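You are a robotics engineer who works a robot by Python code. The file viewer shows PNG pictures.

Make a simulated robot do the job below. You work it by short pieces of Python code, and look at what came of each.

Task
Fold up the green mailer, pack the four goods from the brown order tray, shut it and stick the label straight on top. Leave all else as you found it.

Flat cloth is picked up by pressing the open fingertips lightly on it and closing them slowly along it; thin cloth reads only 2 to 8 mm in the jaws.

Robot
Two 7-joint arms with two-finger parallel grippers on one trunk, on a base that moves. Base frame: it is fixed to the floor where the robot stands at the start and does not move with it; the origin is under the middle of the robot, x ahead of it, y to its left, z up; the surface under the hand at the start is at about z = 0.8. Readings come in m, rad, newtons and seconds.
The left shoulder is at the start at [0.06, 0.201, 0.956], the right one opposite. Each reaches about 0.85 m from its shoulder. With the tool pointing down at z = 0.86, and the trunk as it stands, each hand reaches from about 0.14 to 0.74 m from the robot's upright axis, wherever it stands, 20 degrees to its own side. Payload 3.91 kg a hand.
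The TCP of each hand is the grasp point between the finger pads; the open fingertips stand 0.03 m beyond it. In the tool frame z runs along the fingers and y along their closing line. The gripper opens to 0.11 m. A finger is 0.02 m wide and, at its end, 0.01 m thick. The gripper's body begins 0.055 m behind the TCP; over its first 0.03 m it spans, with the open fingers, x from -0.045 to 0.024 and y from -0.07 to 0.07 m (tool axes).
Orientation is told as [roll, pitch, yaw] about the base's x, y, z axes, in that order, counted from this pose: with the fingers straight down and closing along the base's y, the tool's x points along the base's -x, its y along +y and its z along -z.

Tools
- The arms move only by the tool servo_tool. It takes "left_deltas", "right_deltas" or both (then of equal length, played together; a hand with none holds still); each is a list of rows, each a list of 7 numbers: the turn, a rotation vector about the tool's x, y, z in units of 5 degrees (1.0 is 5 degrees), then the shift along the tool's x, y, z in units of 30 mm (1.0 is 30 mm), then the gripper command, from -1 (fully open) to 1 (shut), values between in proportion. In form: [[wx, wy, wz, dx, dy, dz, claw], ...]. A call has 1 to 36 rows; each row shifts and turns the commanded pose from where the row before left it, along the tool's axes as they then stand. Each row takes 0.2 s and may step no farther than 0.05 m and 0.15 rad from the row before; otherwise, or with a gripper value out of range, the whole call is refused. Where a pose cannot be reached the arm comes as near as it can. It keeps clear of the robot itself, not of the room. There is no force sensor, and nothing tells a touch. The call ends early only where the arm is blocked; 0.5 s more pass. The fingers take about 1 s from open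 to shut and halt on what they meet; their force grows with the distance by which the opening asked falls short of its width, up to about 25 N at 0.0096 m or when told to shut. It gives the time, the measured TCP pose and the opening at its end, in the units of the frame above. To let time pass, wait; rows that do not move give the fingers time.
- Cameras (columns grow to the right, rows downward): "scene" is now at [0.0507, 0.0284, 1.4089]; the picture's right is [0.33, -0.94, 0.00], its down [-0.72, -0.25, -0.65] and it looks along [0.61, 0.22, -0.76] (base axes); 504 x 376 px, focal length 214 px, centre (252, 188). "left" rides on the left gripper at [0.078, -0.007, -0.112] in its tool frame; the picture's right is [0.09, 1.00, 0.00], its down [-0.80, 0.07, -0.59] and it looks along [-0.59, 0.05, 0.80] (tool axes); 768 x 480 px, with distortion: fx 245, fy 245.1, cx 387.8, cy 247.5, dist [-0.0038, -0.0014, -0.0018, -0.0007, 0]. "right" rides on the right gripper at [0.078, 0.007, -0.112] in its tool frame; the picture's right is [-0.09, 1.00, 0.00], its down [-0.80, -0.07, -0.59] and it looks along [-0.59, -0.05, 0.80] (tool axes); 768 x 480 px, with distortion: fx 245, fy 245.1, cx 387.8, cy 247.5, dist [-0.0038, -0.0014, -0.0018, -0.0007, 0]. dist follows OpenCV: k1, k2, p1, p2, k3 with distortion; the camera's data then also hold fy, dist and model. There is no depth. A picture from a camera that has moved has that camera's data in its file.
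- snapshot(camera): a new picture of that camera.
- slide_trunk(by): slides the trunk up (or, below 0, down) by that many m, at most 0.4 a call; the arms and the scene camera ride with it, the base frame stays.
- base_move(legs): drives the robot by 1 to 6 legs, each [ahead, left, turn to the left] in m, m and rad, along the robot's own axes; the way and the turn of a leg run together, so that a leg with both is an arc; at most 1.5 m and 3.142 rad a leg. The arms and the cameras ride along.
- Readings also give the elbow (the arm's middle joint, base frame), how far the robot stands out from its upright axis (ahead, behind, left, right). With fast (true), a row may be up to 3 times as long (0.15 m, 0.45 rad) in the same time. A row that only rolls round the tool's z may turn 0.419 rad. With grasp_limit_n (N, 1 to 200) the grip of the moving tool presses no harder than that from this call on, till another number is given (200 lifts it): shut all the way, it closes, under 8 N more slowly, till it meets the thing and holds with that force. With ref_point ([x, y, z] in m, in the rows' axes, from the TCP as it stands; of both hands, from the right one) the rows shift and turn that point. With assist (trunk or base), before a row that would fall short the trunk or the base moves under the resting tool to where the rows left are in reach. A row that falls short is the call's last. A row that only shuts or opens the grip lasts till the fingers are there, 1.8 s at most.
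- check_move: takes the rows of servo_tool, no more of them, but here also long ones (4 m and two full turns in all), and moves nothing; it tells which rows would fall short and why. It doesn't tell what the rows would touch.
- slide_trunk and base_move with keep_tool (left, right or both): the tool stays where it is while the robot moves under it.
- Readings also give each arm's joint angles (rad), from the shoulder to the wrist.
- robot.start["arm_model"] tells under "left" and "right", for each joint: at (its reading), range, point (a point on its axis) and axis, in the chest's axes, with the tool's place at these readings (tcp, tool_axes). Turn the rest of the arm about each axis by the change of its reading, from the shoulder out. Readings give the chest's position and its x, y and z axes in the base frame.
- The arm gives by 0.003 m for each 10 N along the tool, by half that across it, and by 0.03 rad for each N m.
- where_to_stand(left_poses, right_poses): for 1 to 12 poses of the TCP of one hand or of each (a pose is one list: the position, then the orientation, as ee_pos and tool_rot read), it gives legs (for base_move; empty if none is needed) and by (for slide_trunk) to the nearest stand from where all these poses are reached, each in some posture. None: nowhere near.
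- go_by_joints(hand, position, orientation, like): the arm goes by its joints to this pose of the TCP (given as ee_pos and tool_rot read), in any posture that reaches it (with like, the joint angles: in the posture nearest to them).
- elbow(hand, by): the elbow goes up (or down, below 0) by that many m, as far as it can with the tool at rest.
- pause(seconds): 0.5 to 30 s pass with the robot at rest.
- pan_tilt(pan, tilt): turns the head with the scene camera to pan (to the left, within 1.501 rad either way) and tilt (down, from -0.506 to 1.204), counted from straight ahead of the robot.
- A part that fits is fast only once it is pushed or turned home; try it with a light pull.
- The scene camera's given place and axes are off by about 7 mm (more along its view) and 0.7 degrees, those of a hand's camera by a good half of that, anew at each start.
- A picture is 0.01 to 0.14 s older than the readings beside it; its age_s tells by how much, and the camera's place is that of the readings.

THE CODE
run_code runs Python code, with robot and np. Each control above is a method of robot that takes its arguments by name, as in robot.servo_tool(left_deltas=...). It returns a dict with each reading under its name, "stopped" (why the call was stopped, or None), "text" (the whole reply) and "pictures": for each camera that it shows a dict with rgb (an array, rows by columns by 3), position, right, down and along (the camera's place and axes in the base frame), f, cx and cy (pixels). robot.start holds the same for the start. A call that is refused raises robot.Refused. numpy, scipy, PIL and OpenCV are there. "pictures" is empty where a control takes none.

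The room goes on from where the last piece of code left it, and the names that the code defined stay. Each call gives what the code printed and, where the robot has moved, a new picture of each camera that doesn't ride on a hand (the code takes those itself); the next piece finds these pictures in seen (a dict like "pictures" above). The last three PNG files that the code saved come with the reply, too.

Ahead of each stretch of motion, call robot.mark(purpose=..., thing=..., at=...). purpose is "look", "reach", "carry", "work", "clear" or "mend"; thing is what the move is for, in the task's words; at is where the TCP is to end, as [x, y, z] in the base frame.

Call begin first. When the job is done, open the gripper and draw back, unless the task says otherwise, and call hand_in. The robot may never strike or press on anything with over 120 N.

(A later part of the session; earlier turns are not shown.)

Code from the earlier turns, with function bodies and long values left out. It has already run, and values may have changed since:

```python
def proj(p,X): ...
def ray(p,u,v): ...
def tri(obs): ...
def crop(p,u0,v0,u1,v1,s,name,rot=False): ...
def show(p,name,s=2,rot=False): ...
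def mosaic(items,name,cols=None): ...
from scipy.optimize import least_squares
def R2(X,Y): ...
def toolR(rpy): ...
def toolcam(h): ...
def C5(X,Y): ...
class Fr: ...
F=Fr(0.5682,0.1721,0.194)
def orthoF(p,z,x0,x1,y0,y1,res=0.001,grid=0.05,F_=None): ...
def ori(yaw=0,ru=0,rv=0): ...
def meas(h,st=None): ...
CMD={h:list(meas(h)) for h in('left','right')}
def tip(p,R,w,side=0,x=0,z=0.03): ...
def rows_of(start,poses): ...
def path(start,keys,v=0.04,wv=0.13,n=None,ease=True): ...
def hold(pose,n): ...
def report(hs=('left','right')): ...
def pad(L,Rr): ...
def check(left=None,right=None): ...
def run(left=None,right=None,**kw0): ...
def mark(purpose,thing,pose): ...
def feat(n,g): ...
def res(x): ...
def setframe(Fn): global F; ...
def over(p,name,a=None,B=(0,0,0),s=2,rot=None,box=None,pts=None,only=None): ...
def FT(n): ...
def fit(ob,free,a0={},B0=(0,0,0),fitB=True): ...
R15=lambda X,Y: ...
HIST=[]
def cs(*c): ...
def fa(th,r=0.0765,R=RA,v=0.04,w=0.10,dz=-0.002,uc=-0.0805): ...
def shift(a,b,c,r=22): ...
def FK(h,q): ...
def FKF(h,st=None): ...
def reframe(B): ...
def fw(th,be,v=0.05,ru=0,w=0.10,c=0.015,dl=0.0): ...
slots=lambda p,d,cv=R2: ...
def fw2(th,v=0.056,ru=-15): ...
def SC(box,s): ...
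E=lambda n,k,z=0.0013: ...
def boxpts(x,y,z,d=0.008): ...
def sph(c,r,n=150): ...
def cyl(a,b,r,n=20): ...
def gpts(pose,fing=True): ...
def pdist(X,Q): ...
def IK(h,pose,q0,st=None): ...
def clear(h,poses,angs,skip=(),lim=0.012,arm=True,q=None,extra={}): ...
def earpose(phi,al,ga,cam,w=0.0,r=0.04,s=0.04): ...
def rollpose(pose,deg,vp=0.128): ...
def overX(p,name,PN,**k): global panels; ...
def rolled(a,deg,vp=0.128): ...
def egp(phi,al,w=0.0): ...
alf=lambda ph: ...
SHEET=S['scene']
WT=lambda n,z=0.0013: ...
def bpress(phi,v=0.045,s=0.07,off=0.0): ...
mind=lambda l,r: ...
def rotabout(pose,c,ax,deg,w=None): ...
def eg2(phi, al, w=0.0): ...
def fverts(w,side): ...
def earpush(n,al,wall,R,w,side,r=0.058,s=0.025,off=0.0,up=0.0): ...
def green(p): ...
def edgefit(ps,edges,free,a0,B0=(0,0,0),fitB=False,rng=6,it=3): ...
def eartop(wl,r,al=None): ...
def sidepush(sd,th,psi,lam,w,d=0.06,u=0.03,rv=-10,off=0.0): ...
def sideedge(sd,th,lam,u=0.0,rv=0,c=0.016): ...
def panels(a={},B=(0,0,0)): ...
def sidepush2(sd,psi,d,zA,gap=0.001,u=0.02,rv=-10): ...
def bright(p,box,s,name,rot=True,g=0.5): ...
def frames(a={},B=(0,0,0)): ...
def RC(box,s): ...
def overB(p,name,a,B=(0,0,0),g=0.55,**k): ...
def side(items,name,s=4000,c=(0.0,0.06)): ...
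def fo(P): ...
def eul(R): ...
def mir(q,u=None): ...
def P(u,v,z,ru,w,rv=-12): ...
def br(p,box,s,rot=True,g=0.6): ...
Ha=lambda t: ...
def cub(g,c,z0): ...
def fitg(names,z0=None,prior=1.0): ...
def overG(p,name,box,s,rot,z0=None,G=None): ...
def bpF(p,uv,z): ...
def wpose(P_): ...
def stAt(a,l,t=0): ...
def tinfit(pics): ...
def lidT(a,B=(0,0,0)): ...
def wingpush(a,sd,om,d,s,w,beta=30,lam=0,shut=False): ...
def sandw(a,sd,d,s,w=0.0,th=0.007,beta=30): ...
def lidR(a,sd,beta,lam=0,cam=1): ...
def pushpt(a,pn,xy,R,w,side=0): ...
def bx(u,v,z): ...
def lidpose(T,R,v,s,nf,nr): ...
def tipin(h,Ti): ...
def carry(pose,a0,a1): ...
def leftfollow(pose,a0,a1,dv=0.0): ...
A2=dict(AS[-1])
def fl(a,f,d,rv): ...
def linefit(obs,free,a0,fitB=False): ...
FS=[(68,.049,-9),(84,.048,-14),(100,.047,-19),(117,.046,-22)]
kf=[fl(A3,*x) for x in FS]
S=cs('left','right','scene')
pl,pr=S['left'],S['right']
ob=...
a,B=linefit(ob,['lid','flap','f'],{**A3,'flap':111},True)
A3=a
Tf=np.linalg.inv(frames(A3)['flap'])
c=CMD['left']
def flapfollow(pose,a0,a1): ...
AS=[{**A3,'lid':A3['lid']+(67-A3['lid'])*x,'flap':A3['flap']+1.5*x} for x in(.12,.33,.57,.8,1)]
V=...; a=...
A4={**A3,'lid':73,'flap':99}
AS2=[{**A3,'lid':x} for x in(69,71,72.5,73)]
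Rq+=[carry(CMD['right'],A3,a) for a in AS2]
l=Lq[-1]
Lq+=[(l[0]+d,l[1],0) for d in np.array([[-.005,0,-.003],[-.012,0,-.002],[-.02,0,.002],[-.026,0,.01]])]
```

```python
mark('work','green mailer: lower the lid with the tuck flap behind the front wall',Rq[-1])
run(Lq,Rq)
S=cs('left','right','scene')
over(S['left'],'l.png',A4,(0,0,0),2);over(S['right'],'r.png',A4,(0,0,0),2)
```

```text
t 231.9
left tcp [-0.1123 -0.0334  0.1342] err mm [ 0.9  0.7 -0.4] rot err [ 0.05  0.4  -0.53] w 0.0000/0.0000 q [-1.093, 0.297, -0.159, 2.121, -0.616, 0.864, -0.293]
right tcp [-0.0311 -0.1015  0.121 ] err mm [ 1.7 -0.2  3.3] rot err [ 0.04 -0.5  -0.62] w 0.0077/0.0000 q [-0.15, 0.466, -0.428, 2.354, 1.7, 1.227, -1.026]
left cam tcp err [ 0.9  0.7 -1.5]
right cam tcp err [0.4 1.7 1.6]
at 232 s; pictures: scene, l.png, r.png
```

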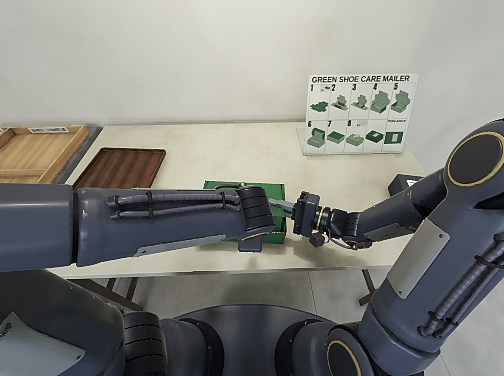

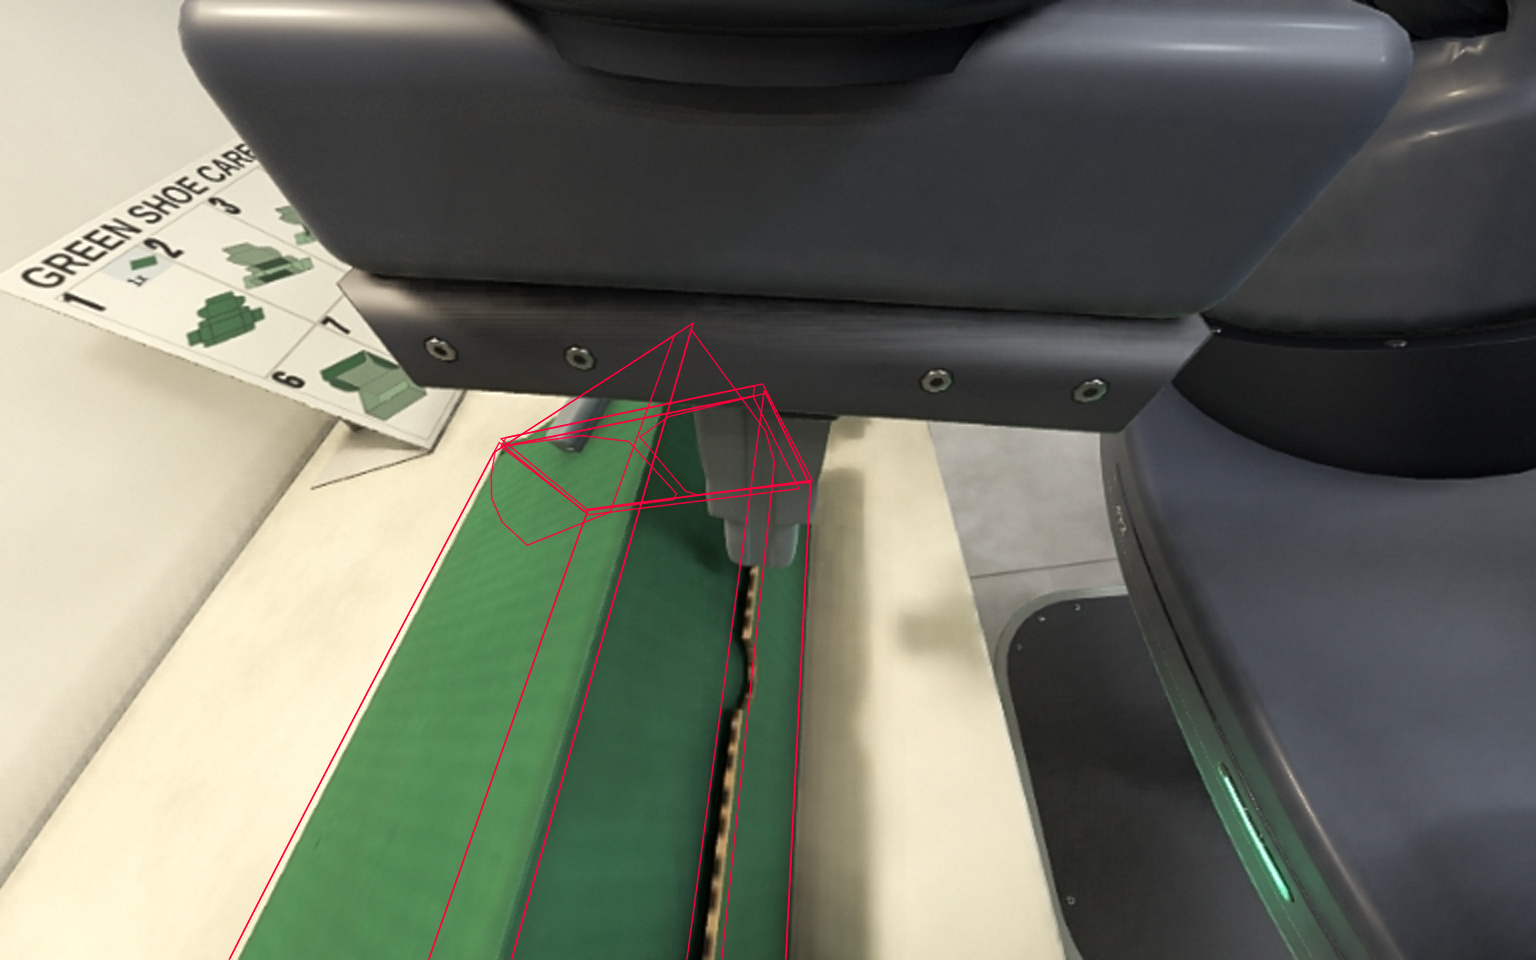

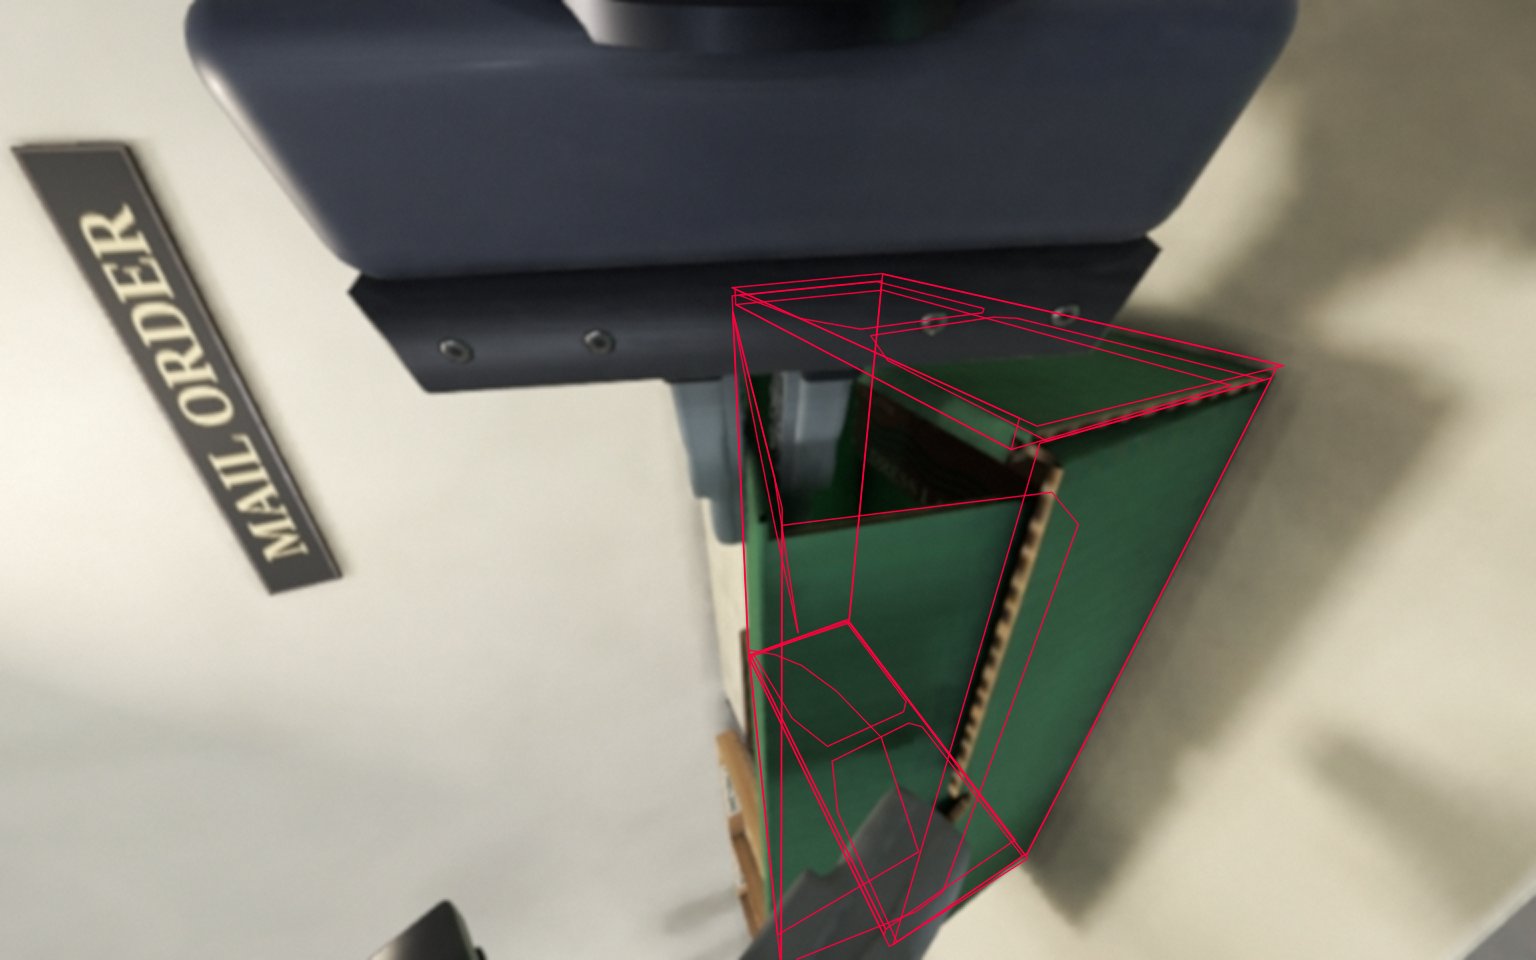

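```python
pl,pr=S['left'],S['right']
ob=[(pl,'lid',[.3335,-.1,0],[.3335,.1,0],[R2(503,955),R2(630,500)]),(pl,'lid',[.1675,-.1,0],[.1675,.1,0],[R2(240,957),R2(475,495)]),
    (pl,'f',[-.166,-.1,.0013],[-.166,.1,.0013],[R2(708,955),R2(752,580)]),(pl,'base',[-.085,-.1,0],[-.085,.1,0],[R2(790,955),R2(806,540)]),
    (pr,'flap',[.333,-.113,.0013],[.395,-.113,.0013],[R2(775,534),R2(1010,497)]),(pr,'lid',[.3335,-.1,0],[.3335,.1,0],[R2(768,545),R2(768,880)]),
    (pr,'f',[-.166,-.1,.0013],[-.166,.1,.0013],[R2(1053,470),R2(955,790)]),(pr,'base',[-.08,-.1195,.0863],[.08,-.1195,.0863],[R2(1005,462),R2(870,385)]),(pr,'base',[-.085,-.1,0],[-.085,.1,0],[R2(1270,385),R2(1027,856)])]
a,B=linefit(ob,['lid','flap','f'],{**A4,'f':86},True)
reframe(B);A4=a
RV=ori(-90,0,0)
kt=pushpt(A4,'lid',(0.1675+0.15,-0.005),RV,0);s=CMD['left']
Lq=path(s,[tip([-0.103,-0.028,0.145],ori(-90,0,-16),0),tip([-0.085,-0.015,0.16],ori(-90,0,-8),0),(kt[0]+[-0.003,0,0.014],RV,0),(kt[0]-[0,0,0.0005],RV,0)],v=0.02)
clear('left',Lq,A4,lim=0.008,arm=False)
r0=CMD['right'];ro=(r0[0],r0[1],0.023);rw=(r0[0]-r0[1][:,2]*0.075,r0[1],0.023)
clear('right',[ro]+path(ro,[rw],v=0.015),A4,lim=0.012,skip=('lid','wR'),arm=False);print(min(mind(l,r0) for l in Lq))
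```

```text
{'lid': 72.4, 'flap': 96.1, 'f': 85.3} [0.0001 0.0016 0.2192] [-0.8  1.6 -3.1 -2.4 -0.4 -0.7  0.6  2.   2.  -0.  -1.   1.8  0.8 -0.1  0.9  1.6  1.3  1.3]
frame [0.5187 0.1712 0.7997] 0.1131 in F0 [-0.0478  0.0086  0.    ]
0 [-0.113 -0.034  0.148]  | 
1 [-0.112 -0.031  0.163]  | 
2 [-0.111 -0.027  0.176]  | 
3 [-0.097 -0.019  0.188]  | 
4 [-0.08  -0.012  0.189]  | 
5 [-0.062 -0.006  0.183]  | 
6 [-0.054 -0.005  0.175]  | 
7 [-0.052 -0.005  0.162]  | f+/lid 2, f-/lid -1
0 [-0.033 -0.103  0.118]  | f-/efR 8, f-/sR 6, f-/iR 5, f-/pR 5
1 [-0.036 -0.11   0.119]  | f-/efR 8, f-/sR 6, f-/iR 5, f-/pR 5
2 [-0.04 -0.12  0.12]  | f-/efR 8, f-/sR 6, f-/iR 5, f-/pR 5
3 [-0.045 -0.131  0.122]  | f-/efR 11, f-/sR 7, f-/iR 10, f-/pR 7
4 [-0.05  -0.143  0.124]  | f-/sR 11, f-/iR 10, f-/pR 10
5 [-0.054 -0.154  0.126]  | 
6 [-0.058 -0.164  0.128]  | 
7 [-0.062 -0.171  0.129]  | 
0.059
at 232 s; pictures: none, as the robot has not moved
```

```python
mark('reach','green mailer: the top of the lid',Lq[-1])
run(Lq,None)
mark('clear','green mailer: the right wing',rw)
run(None,[ro]+path(ro,[rw],v=0.015))
S=cs('left','right','scene');a={**A4,'wR':100}
over(S['left'],'l.png',a,(0,0,0),2);show(S['right'],'r.png',2,True);bright(S['right'],(200,80,460,330),4,'b.png',g=0.5)
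```

```text
t 233.9
left tcp [-0.0518 -0.005   0.1648] err mm [ 0.5 -0.   2.5] rot err [-0.17  0.17 -0.48] w 0.0000/0.0000 q [-0.808, 0.414, -0.204, 1.737, -0.211, 1.21, -0.916]
right tcp [-0.0316 -0.1041  0.1198] err mm [ 1.7 -1.2  2.1] rot err [-0.04 -0.66 -0.62] w 0.0077/0.0000 q [-0.15, 0.466, -0.428, 2.356, 1.702, 1.227, -1.031]
t 236.3
left tcp [-0.0521 -0.0035  0.1637] err mm [0.2 1.5 1.4] rot err [ 0.06  0.23 -0.42] w 0.0000/0.0000 q [-0.808, 0.414, -0.204, 1.738, -0.215, 1.21, -0.915]
right tcp [-0.0617 -0.1721  0.1295] err mm [-0.2 -0.6  0.8] rot err [-0.04 -0.02 -0.59] w 0.0226/0.0230 q [0.003, 0.328, -0.557, 2.375, 1.403, 1.332, -0.948]
left cam tcp err [ 0.9  2.8 -2.1]
right cam tcp err [-1.4  2.3  0.3]
at 236 s; pictures: scene, l.png, r.png, b.png
```

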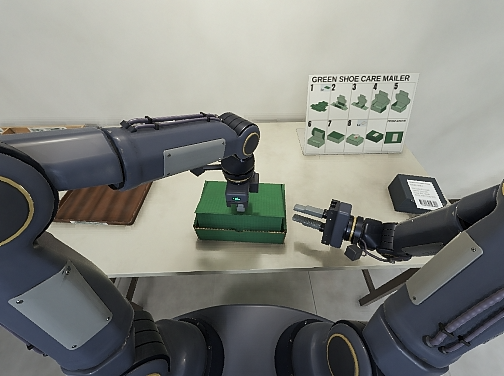

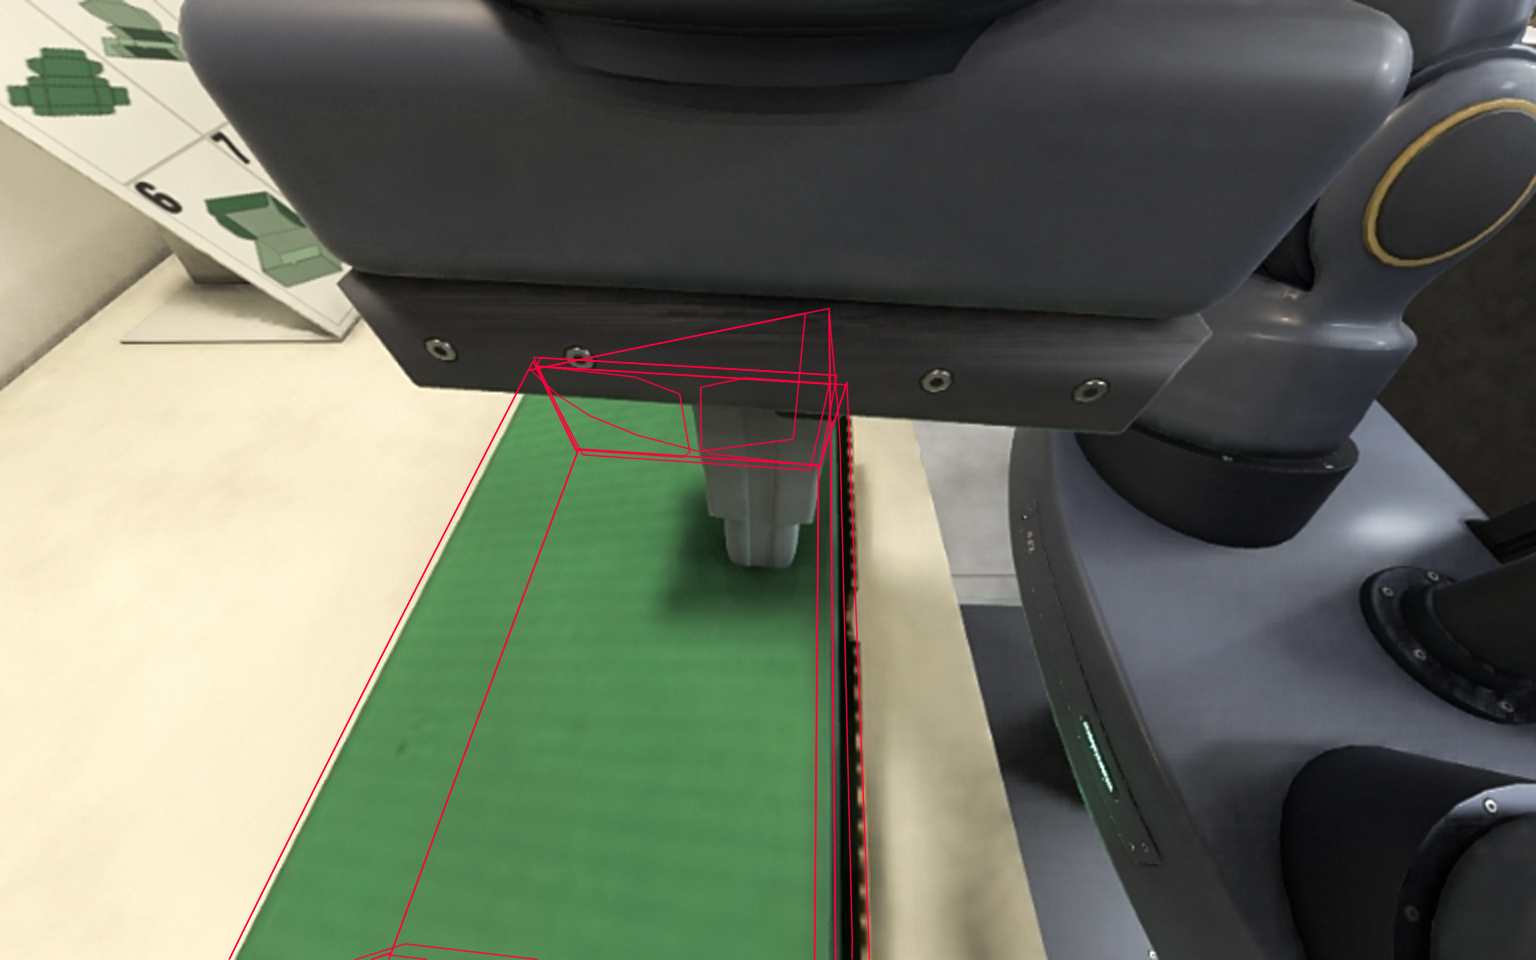

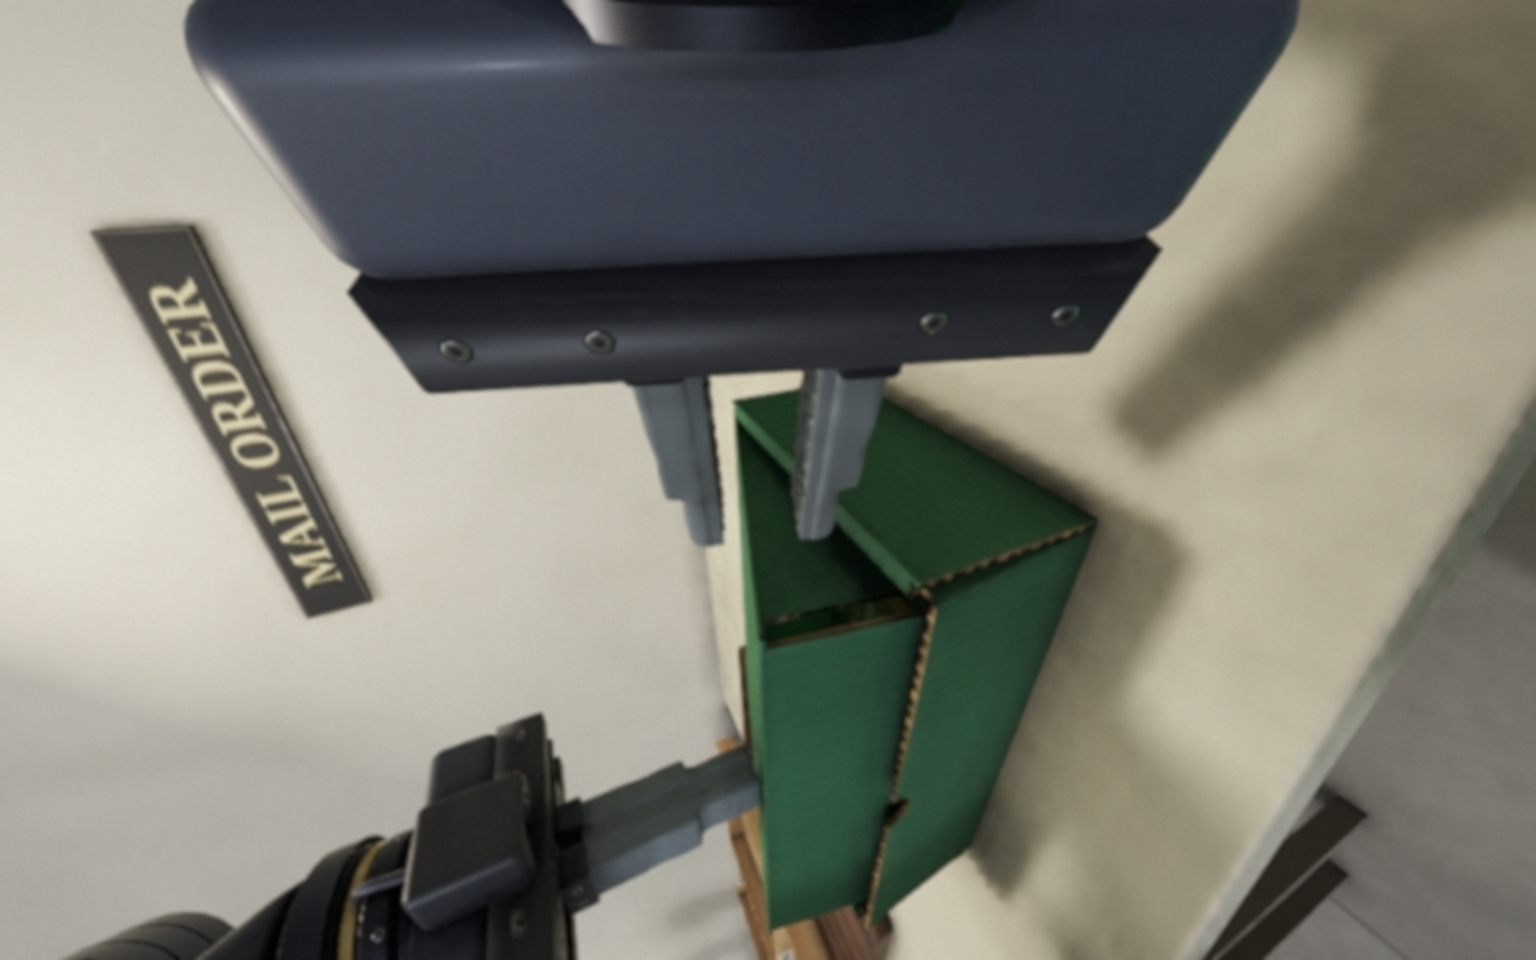

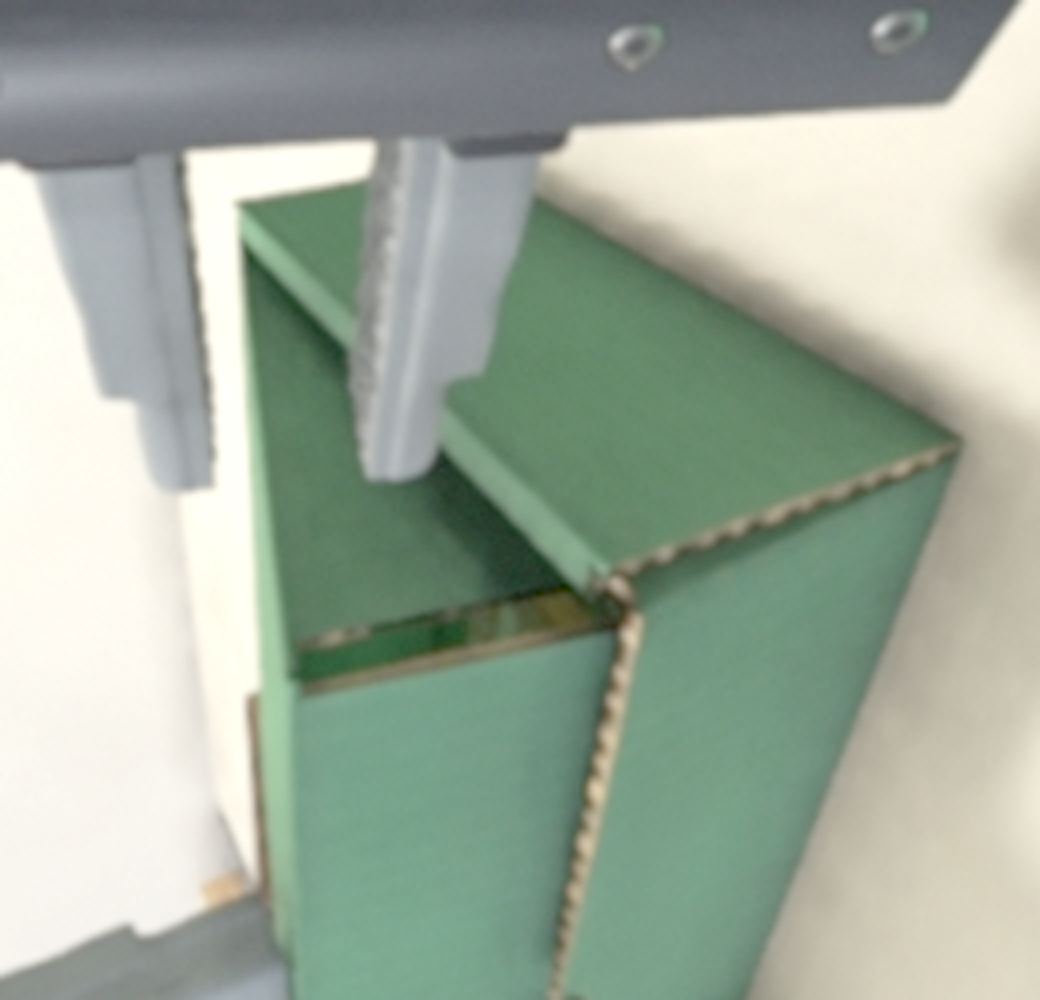

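```python
pr=S['right']
a,_=linefit([(pr,'wR',[.322,-.117,.0013],[.299,-.19,.0013],[R2(770,622),R2(885,600)]),(pr,'flap',[.333,-.113,.0013],[.395,-.113,.0013],[R2(770,645),R2(915,614)]),(pr,'lid',[.3335,-.1,0],[.3335,.1,0],[R2(765,650),R2(771,920)])],['wR','lid','flap'],{**A4,'wR':105})
ks=[pushpt({**A4,'b':89.5,'lid':l},'lid',(0.1675+0.15,-0.005),RV,0) for l in(78,84,91)]
ks[-1]=(np.array([ks[1][0][0]-0.001,-0.005,0.0868+0.03-0.002]),RV,0)
print([k[0].round(4) for k in ks])
Lq=path(CMD['left'],ks,v=0.008)
mark('work','green mailer: press the lid shut',Lq[-1])
run(Lq,None)
S=cs('left','right','scene');a={**A4,'wR':100,'b':89.5,'lid':90.5,'flap':90}
over(S['left'],'l.png',a,(0,0,0),2,only=['lid','f','pL','pR']);show(S['right'],'r.png',2,True);bright(S['right'],(200,0,460,300),4,'b.png',g=0.5)
```

```text
{'wR': 111.8, 'lid': 73.1, 'flap': 96.4} [0. 0. 0.] [ 6.5 -0.3  0.9 -0.  -0.3  0.5]
[array([-0.0566, -0.005 ,  0.15  ]), array([-0.0616, -0.005 ,  0.1344]), array([-0.0626, -0.005 ,  0.1148])]
t 238.3
left tcp [-0.0611 -0.0043  0.1156] err mm [1.5 0.7 0.8] rot err [-0.06  0.17 -0.42] w 0.0000/0.0000 q [-0.791, 0.456, -0.202, 1.859, -0.227, 1.049, -0.89]
right tcp [-0.0616 -0.1716  0.1293] err mm [-0.  -0.1  0.6] rot err [-0.04 -0.02 -0.48] w 0.0226/0.0230 q [0.002, 0.33, -0.557, 2.375, 1.403, 1.332, -0.948]
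left cam tcp err [ 2.2  0.5 -1.2]
right cam tcp err [-1.1  2.6  0.1]
at 238 s; pictures: scene, l.png, r.png, b.png
```

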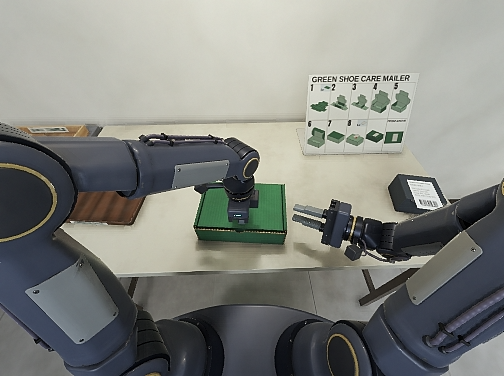

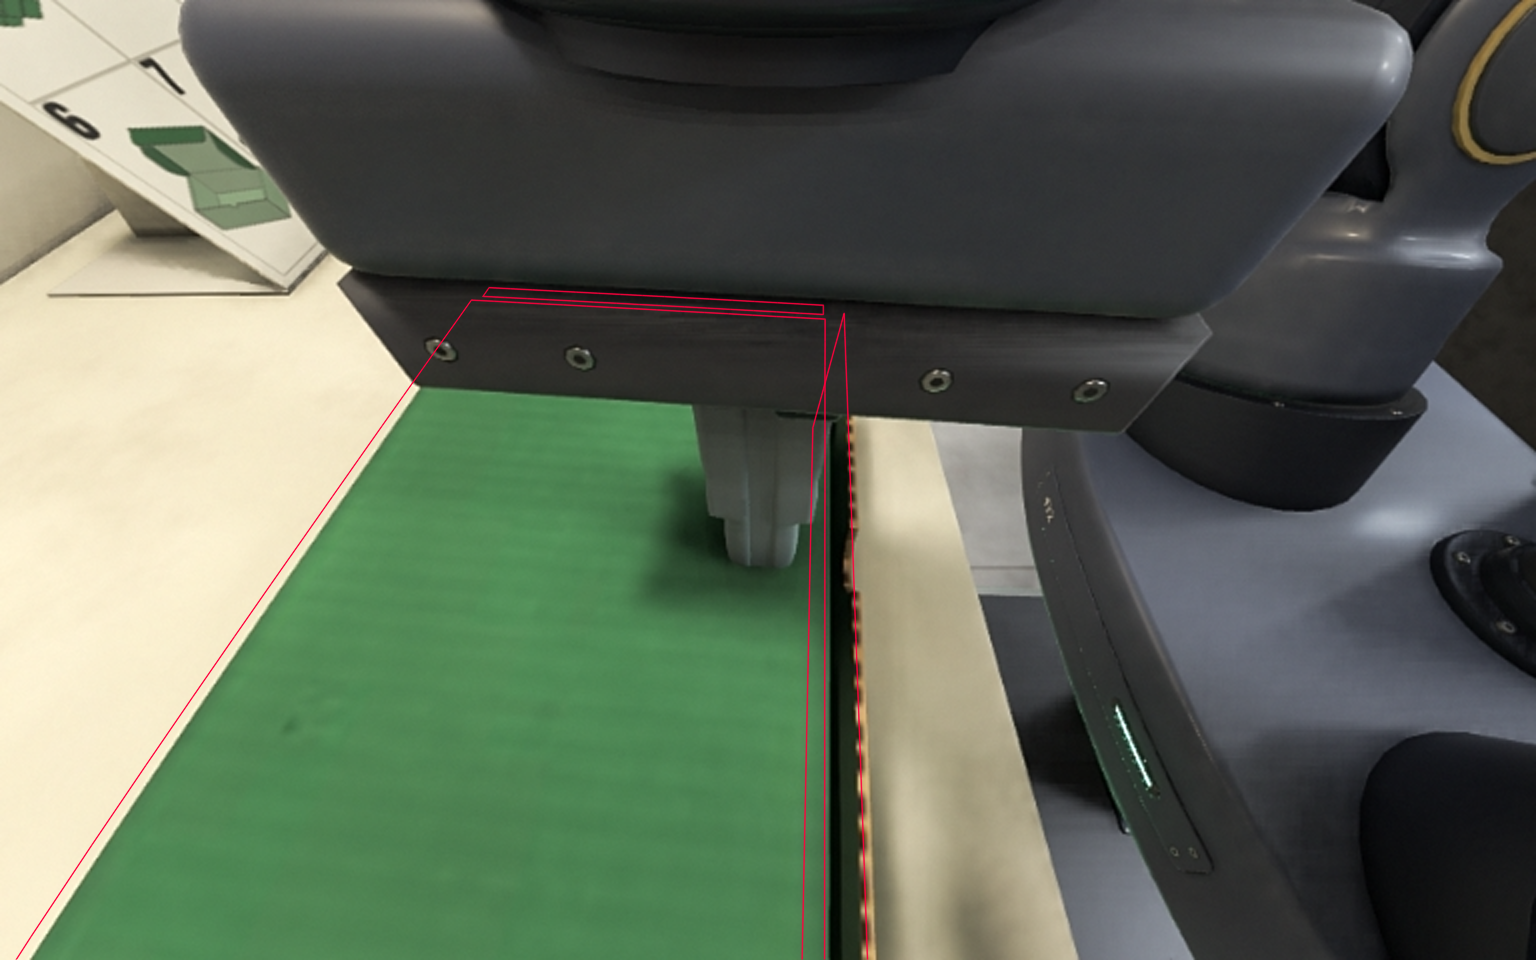

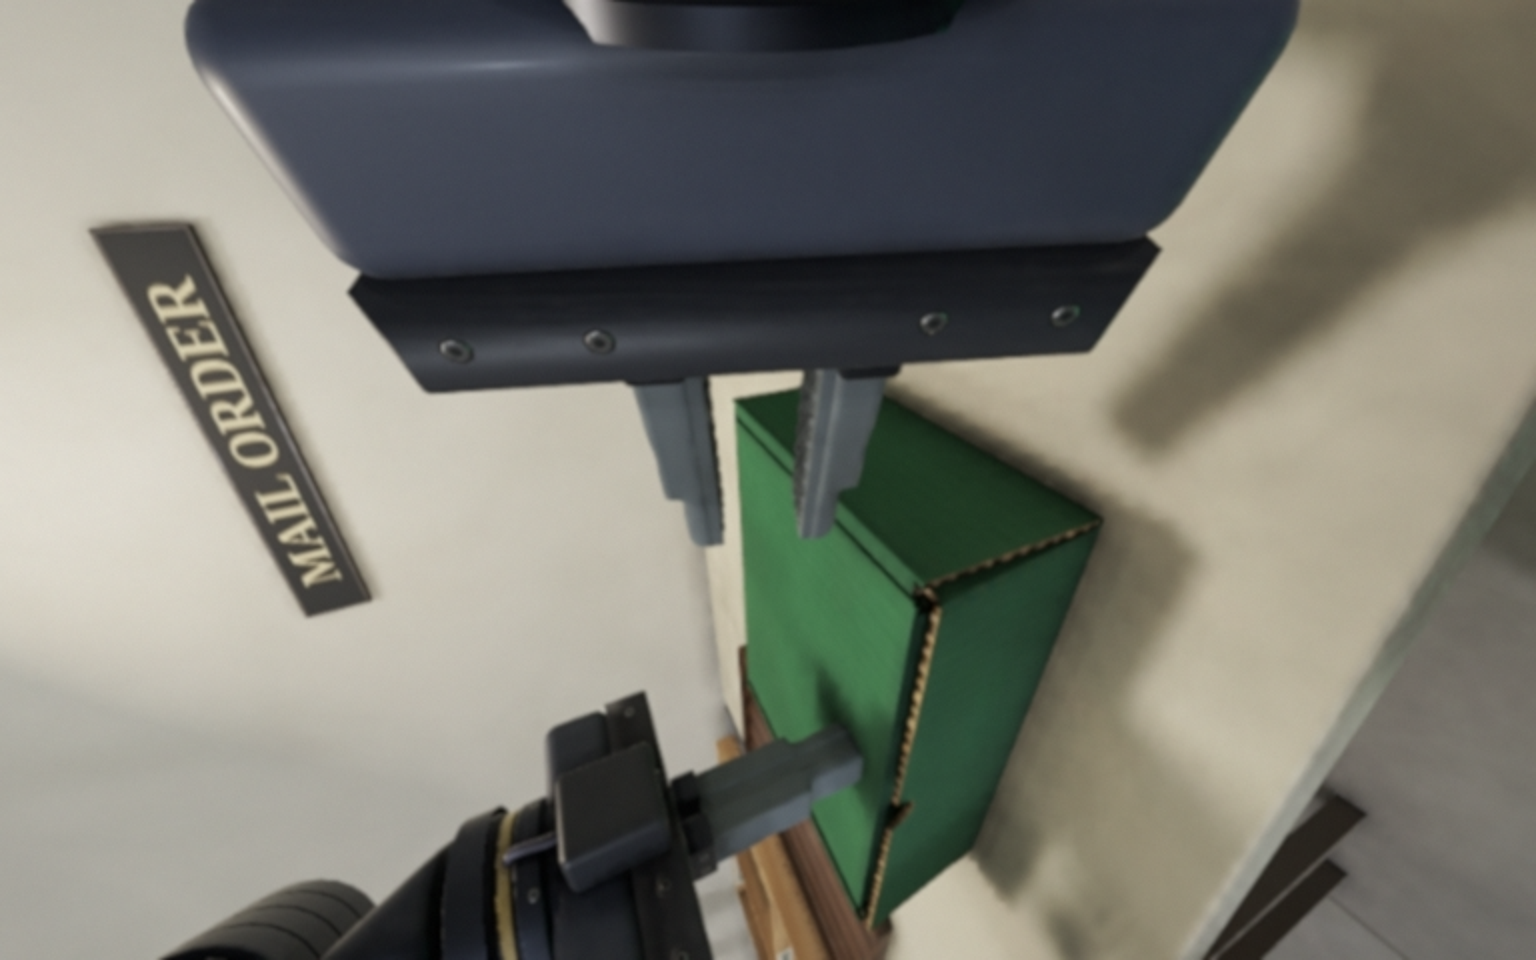

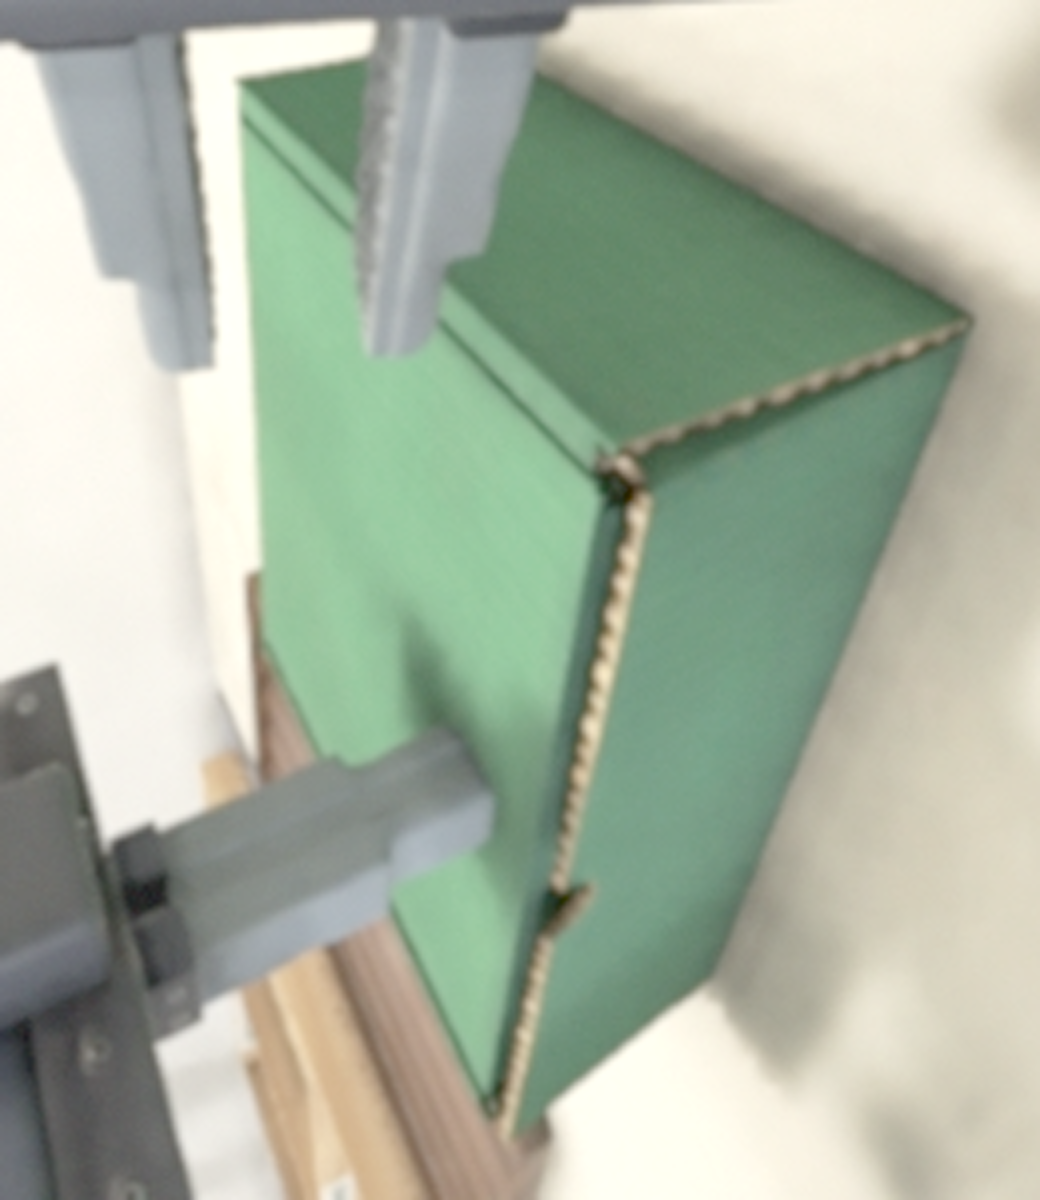

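```python
crop(S['scene'],375,160,465,225,12,'s.png')
p=Ha(203.8)['right'];crop(p,70,210,280,330,6,'r.png',True)
print(SHEET.keys())
best=[]
for t,o in HIST:
    for h in o:
        if h=='scene':continue
        q=o[h];X=F.w([0.36,-0.50,0.06]);uv=proj(q,X)
        if np.isfinite(uv).all() and 20<uv[0]<748 and 20<uv[1]<460: best.append((round(np.linalg.norm(X-q['position']),2),round(t,1),h,uv.round()))
print(sorted(best,key=lambda x:x[0])[:14])
mosaic([(Ha(159.7)['left'],(0,335,150,480),5,True),(Ha(161.6)['left'],(0,400,120,480),5,True)],'l.png')
```

```text
dict_keys(['position', 'right', 'down', 'along', 'f', 'cx', 'cy', 'age_s', 'rgb', 'state'])
[(np.float64(0.55), 81.3, 'right', array([113., 405.])), (np.float64(0.58), 14.9, 'right', array([ 22., 454.])), (np.float64(0.58), 17.2, 'right', array([ 21., 453.])), (np.float64(0.58), 21.5, 'right', array([ 24., 452.])), (np.float64(0.58), 69.2, 'right', array([149., 343.])), (np.float64(0.59), 84.8, 'right', array([165., 381.])), (np.float64(0.59), 91.3, 'right', array([173., 378.])), (np.float64(0.59), 97.3, 'right', array([176., 374.])), (np.float64(0.59), 107.2, 'right', array([168., 385.])), (np.float64(0.59), 109.6, 'right', array([168., 384.])), (np.float64(0.59), 112.1, 'right', array([167., 384.])), (np.float64(0.59), 113.5, 'right', array([163., 386.])), (np.float64(0.59), 113.5, 'right', array([163., 386.])), (np.float64(0.59), 159.7, 'right', array([304., 353.]))]
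at 238 s; pictures: s.png, r.png, l.png
```

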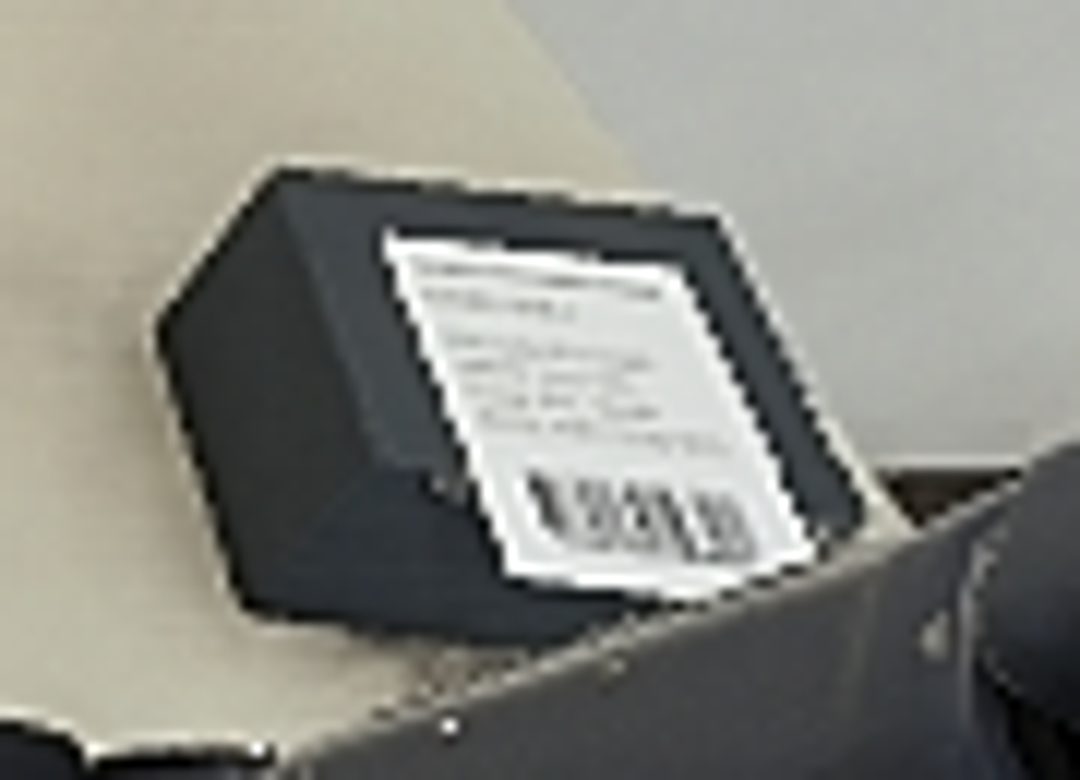

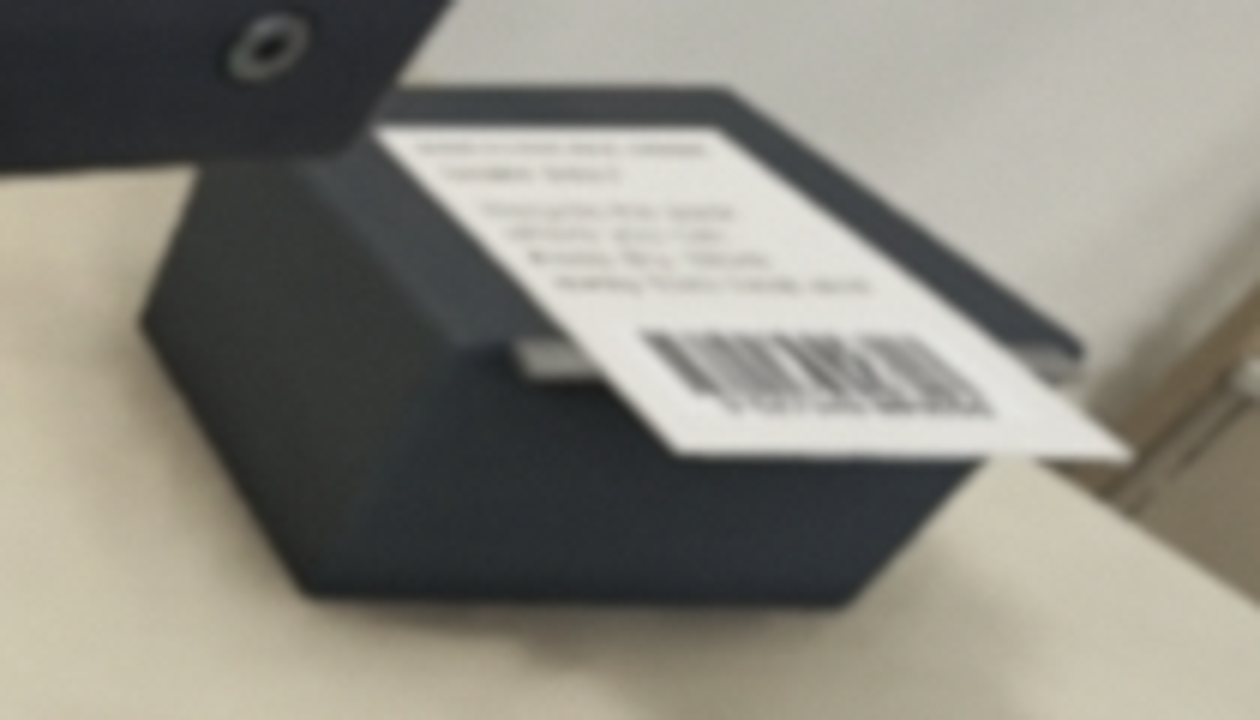

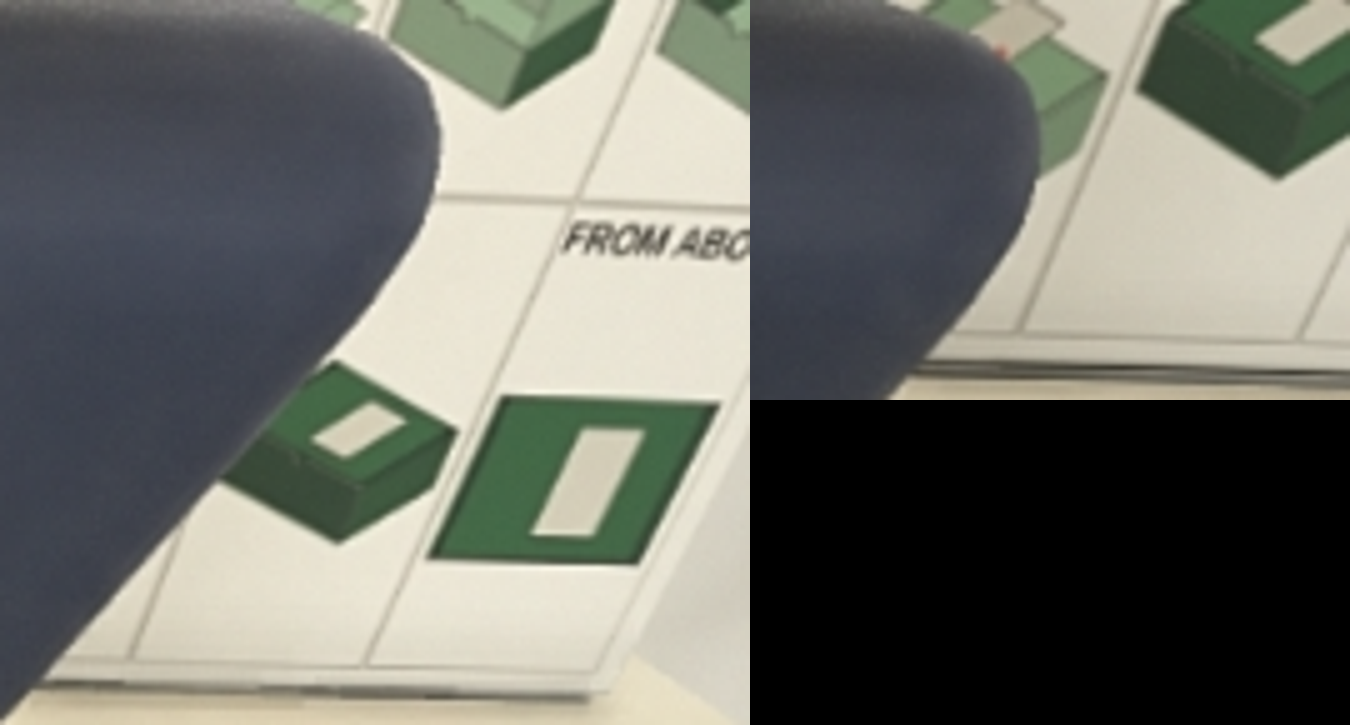

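```python
S=cs('left','right','scene')
show(S['scene'],'a.png',2.5)
show(S['right'],'b.png',1.5,True)
pr=Ha(203.8)['right'];rc=RC((70,210,280,330),6);sc=SC((375,160,465,225),12)
for n,a,b in [('farL',(375,128),(385,235)),('farR',(718,130),(682,268)),('nearL',(680,452),(508,575)),('dBFL',(308,598),(243,608)),('dBBL',(142,322),(157,330)),('dTFL',(455,345),(375,460)),('dTBR',(728,90),(720,218))]:
    X,e=tri([(pr,*rc(*a)),(S['scene'],*sc(*b))]);print(n,F.l(X).round(4),e)
crop(S['scene'],375,150,504,245,9,'c.png')
print([round(t,1) for t,_ in HIST])
```

```text
left cam tcp err [ 2.2  0.5 -1.2]
right cam tcp err [-1.1  2.6  0.1]
farL [ 0.1364 -0.5466  0.0699] [array([-0.8, -0.1]), array([-0.3, -0.1])]
farR [ 0.1293 -0.6262  0.0686] [array([-0.6, -0.2]), array([-0.2, -0.1])]
nearL [ 0.02   -0.5308  0.0694] [array([-0.4, -0.3]), array([-0.1, -0.1])]
dBFL [ 0.0639 -0.5226 -0.0121] [array([-0.2, -0.1]), array([-0.1, -0. ])]
dBBL [ 0.1586 -0.5249  0.0002] [array([-0.6,  0.1]), array([-0.3, -0. ])]
dTFL [ 0.0567 -0.5141  0.0674] [array([0., 0.]), array([0., 0.])]
dTBR [ 0.1519 -0.6487  0.0663] [array([-0.9, -0.2]), array([-0.3, -0.2])]
[14.9, 17.2, 18.7, 18.7, 21.5, 23.8, 25.8, 27.9, 29.2, 30.3, 33.5, 35.8, 41.4, 44.4, 51.5, 55.4, 57.6, 67.0, 69.2, 71.2, 74.7, 78.2, 81.3, 84.8, 91.3, 97.3, 100.4, 103.1, 107.2, 109.6, 112.1, 113.5, 113.5, 115.6, 117.7, 119.4, 122.2, 123.5, 128.1, 131.8, 136.3, 139.5, 141.0, 142.5, 145.0, 149.8, 153.0, 154.9, 159.7, 161.6, 167.1, 169.0, 175.5, 180.3, 182.7, 188.2, 192.4, 194.1, 199.4, 203.8, 208.2, 210.8, 213.7, 218.1, 220.5, 223.2, 226.2, 228.0, 229.7, 231.9, 236.3, 238.3, 238.3]
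at 238 s; pictures: a.png, b.png, c.png
```

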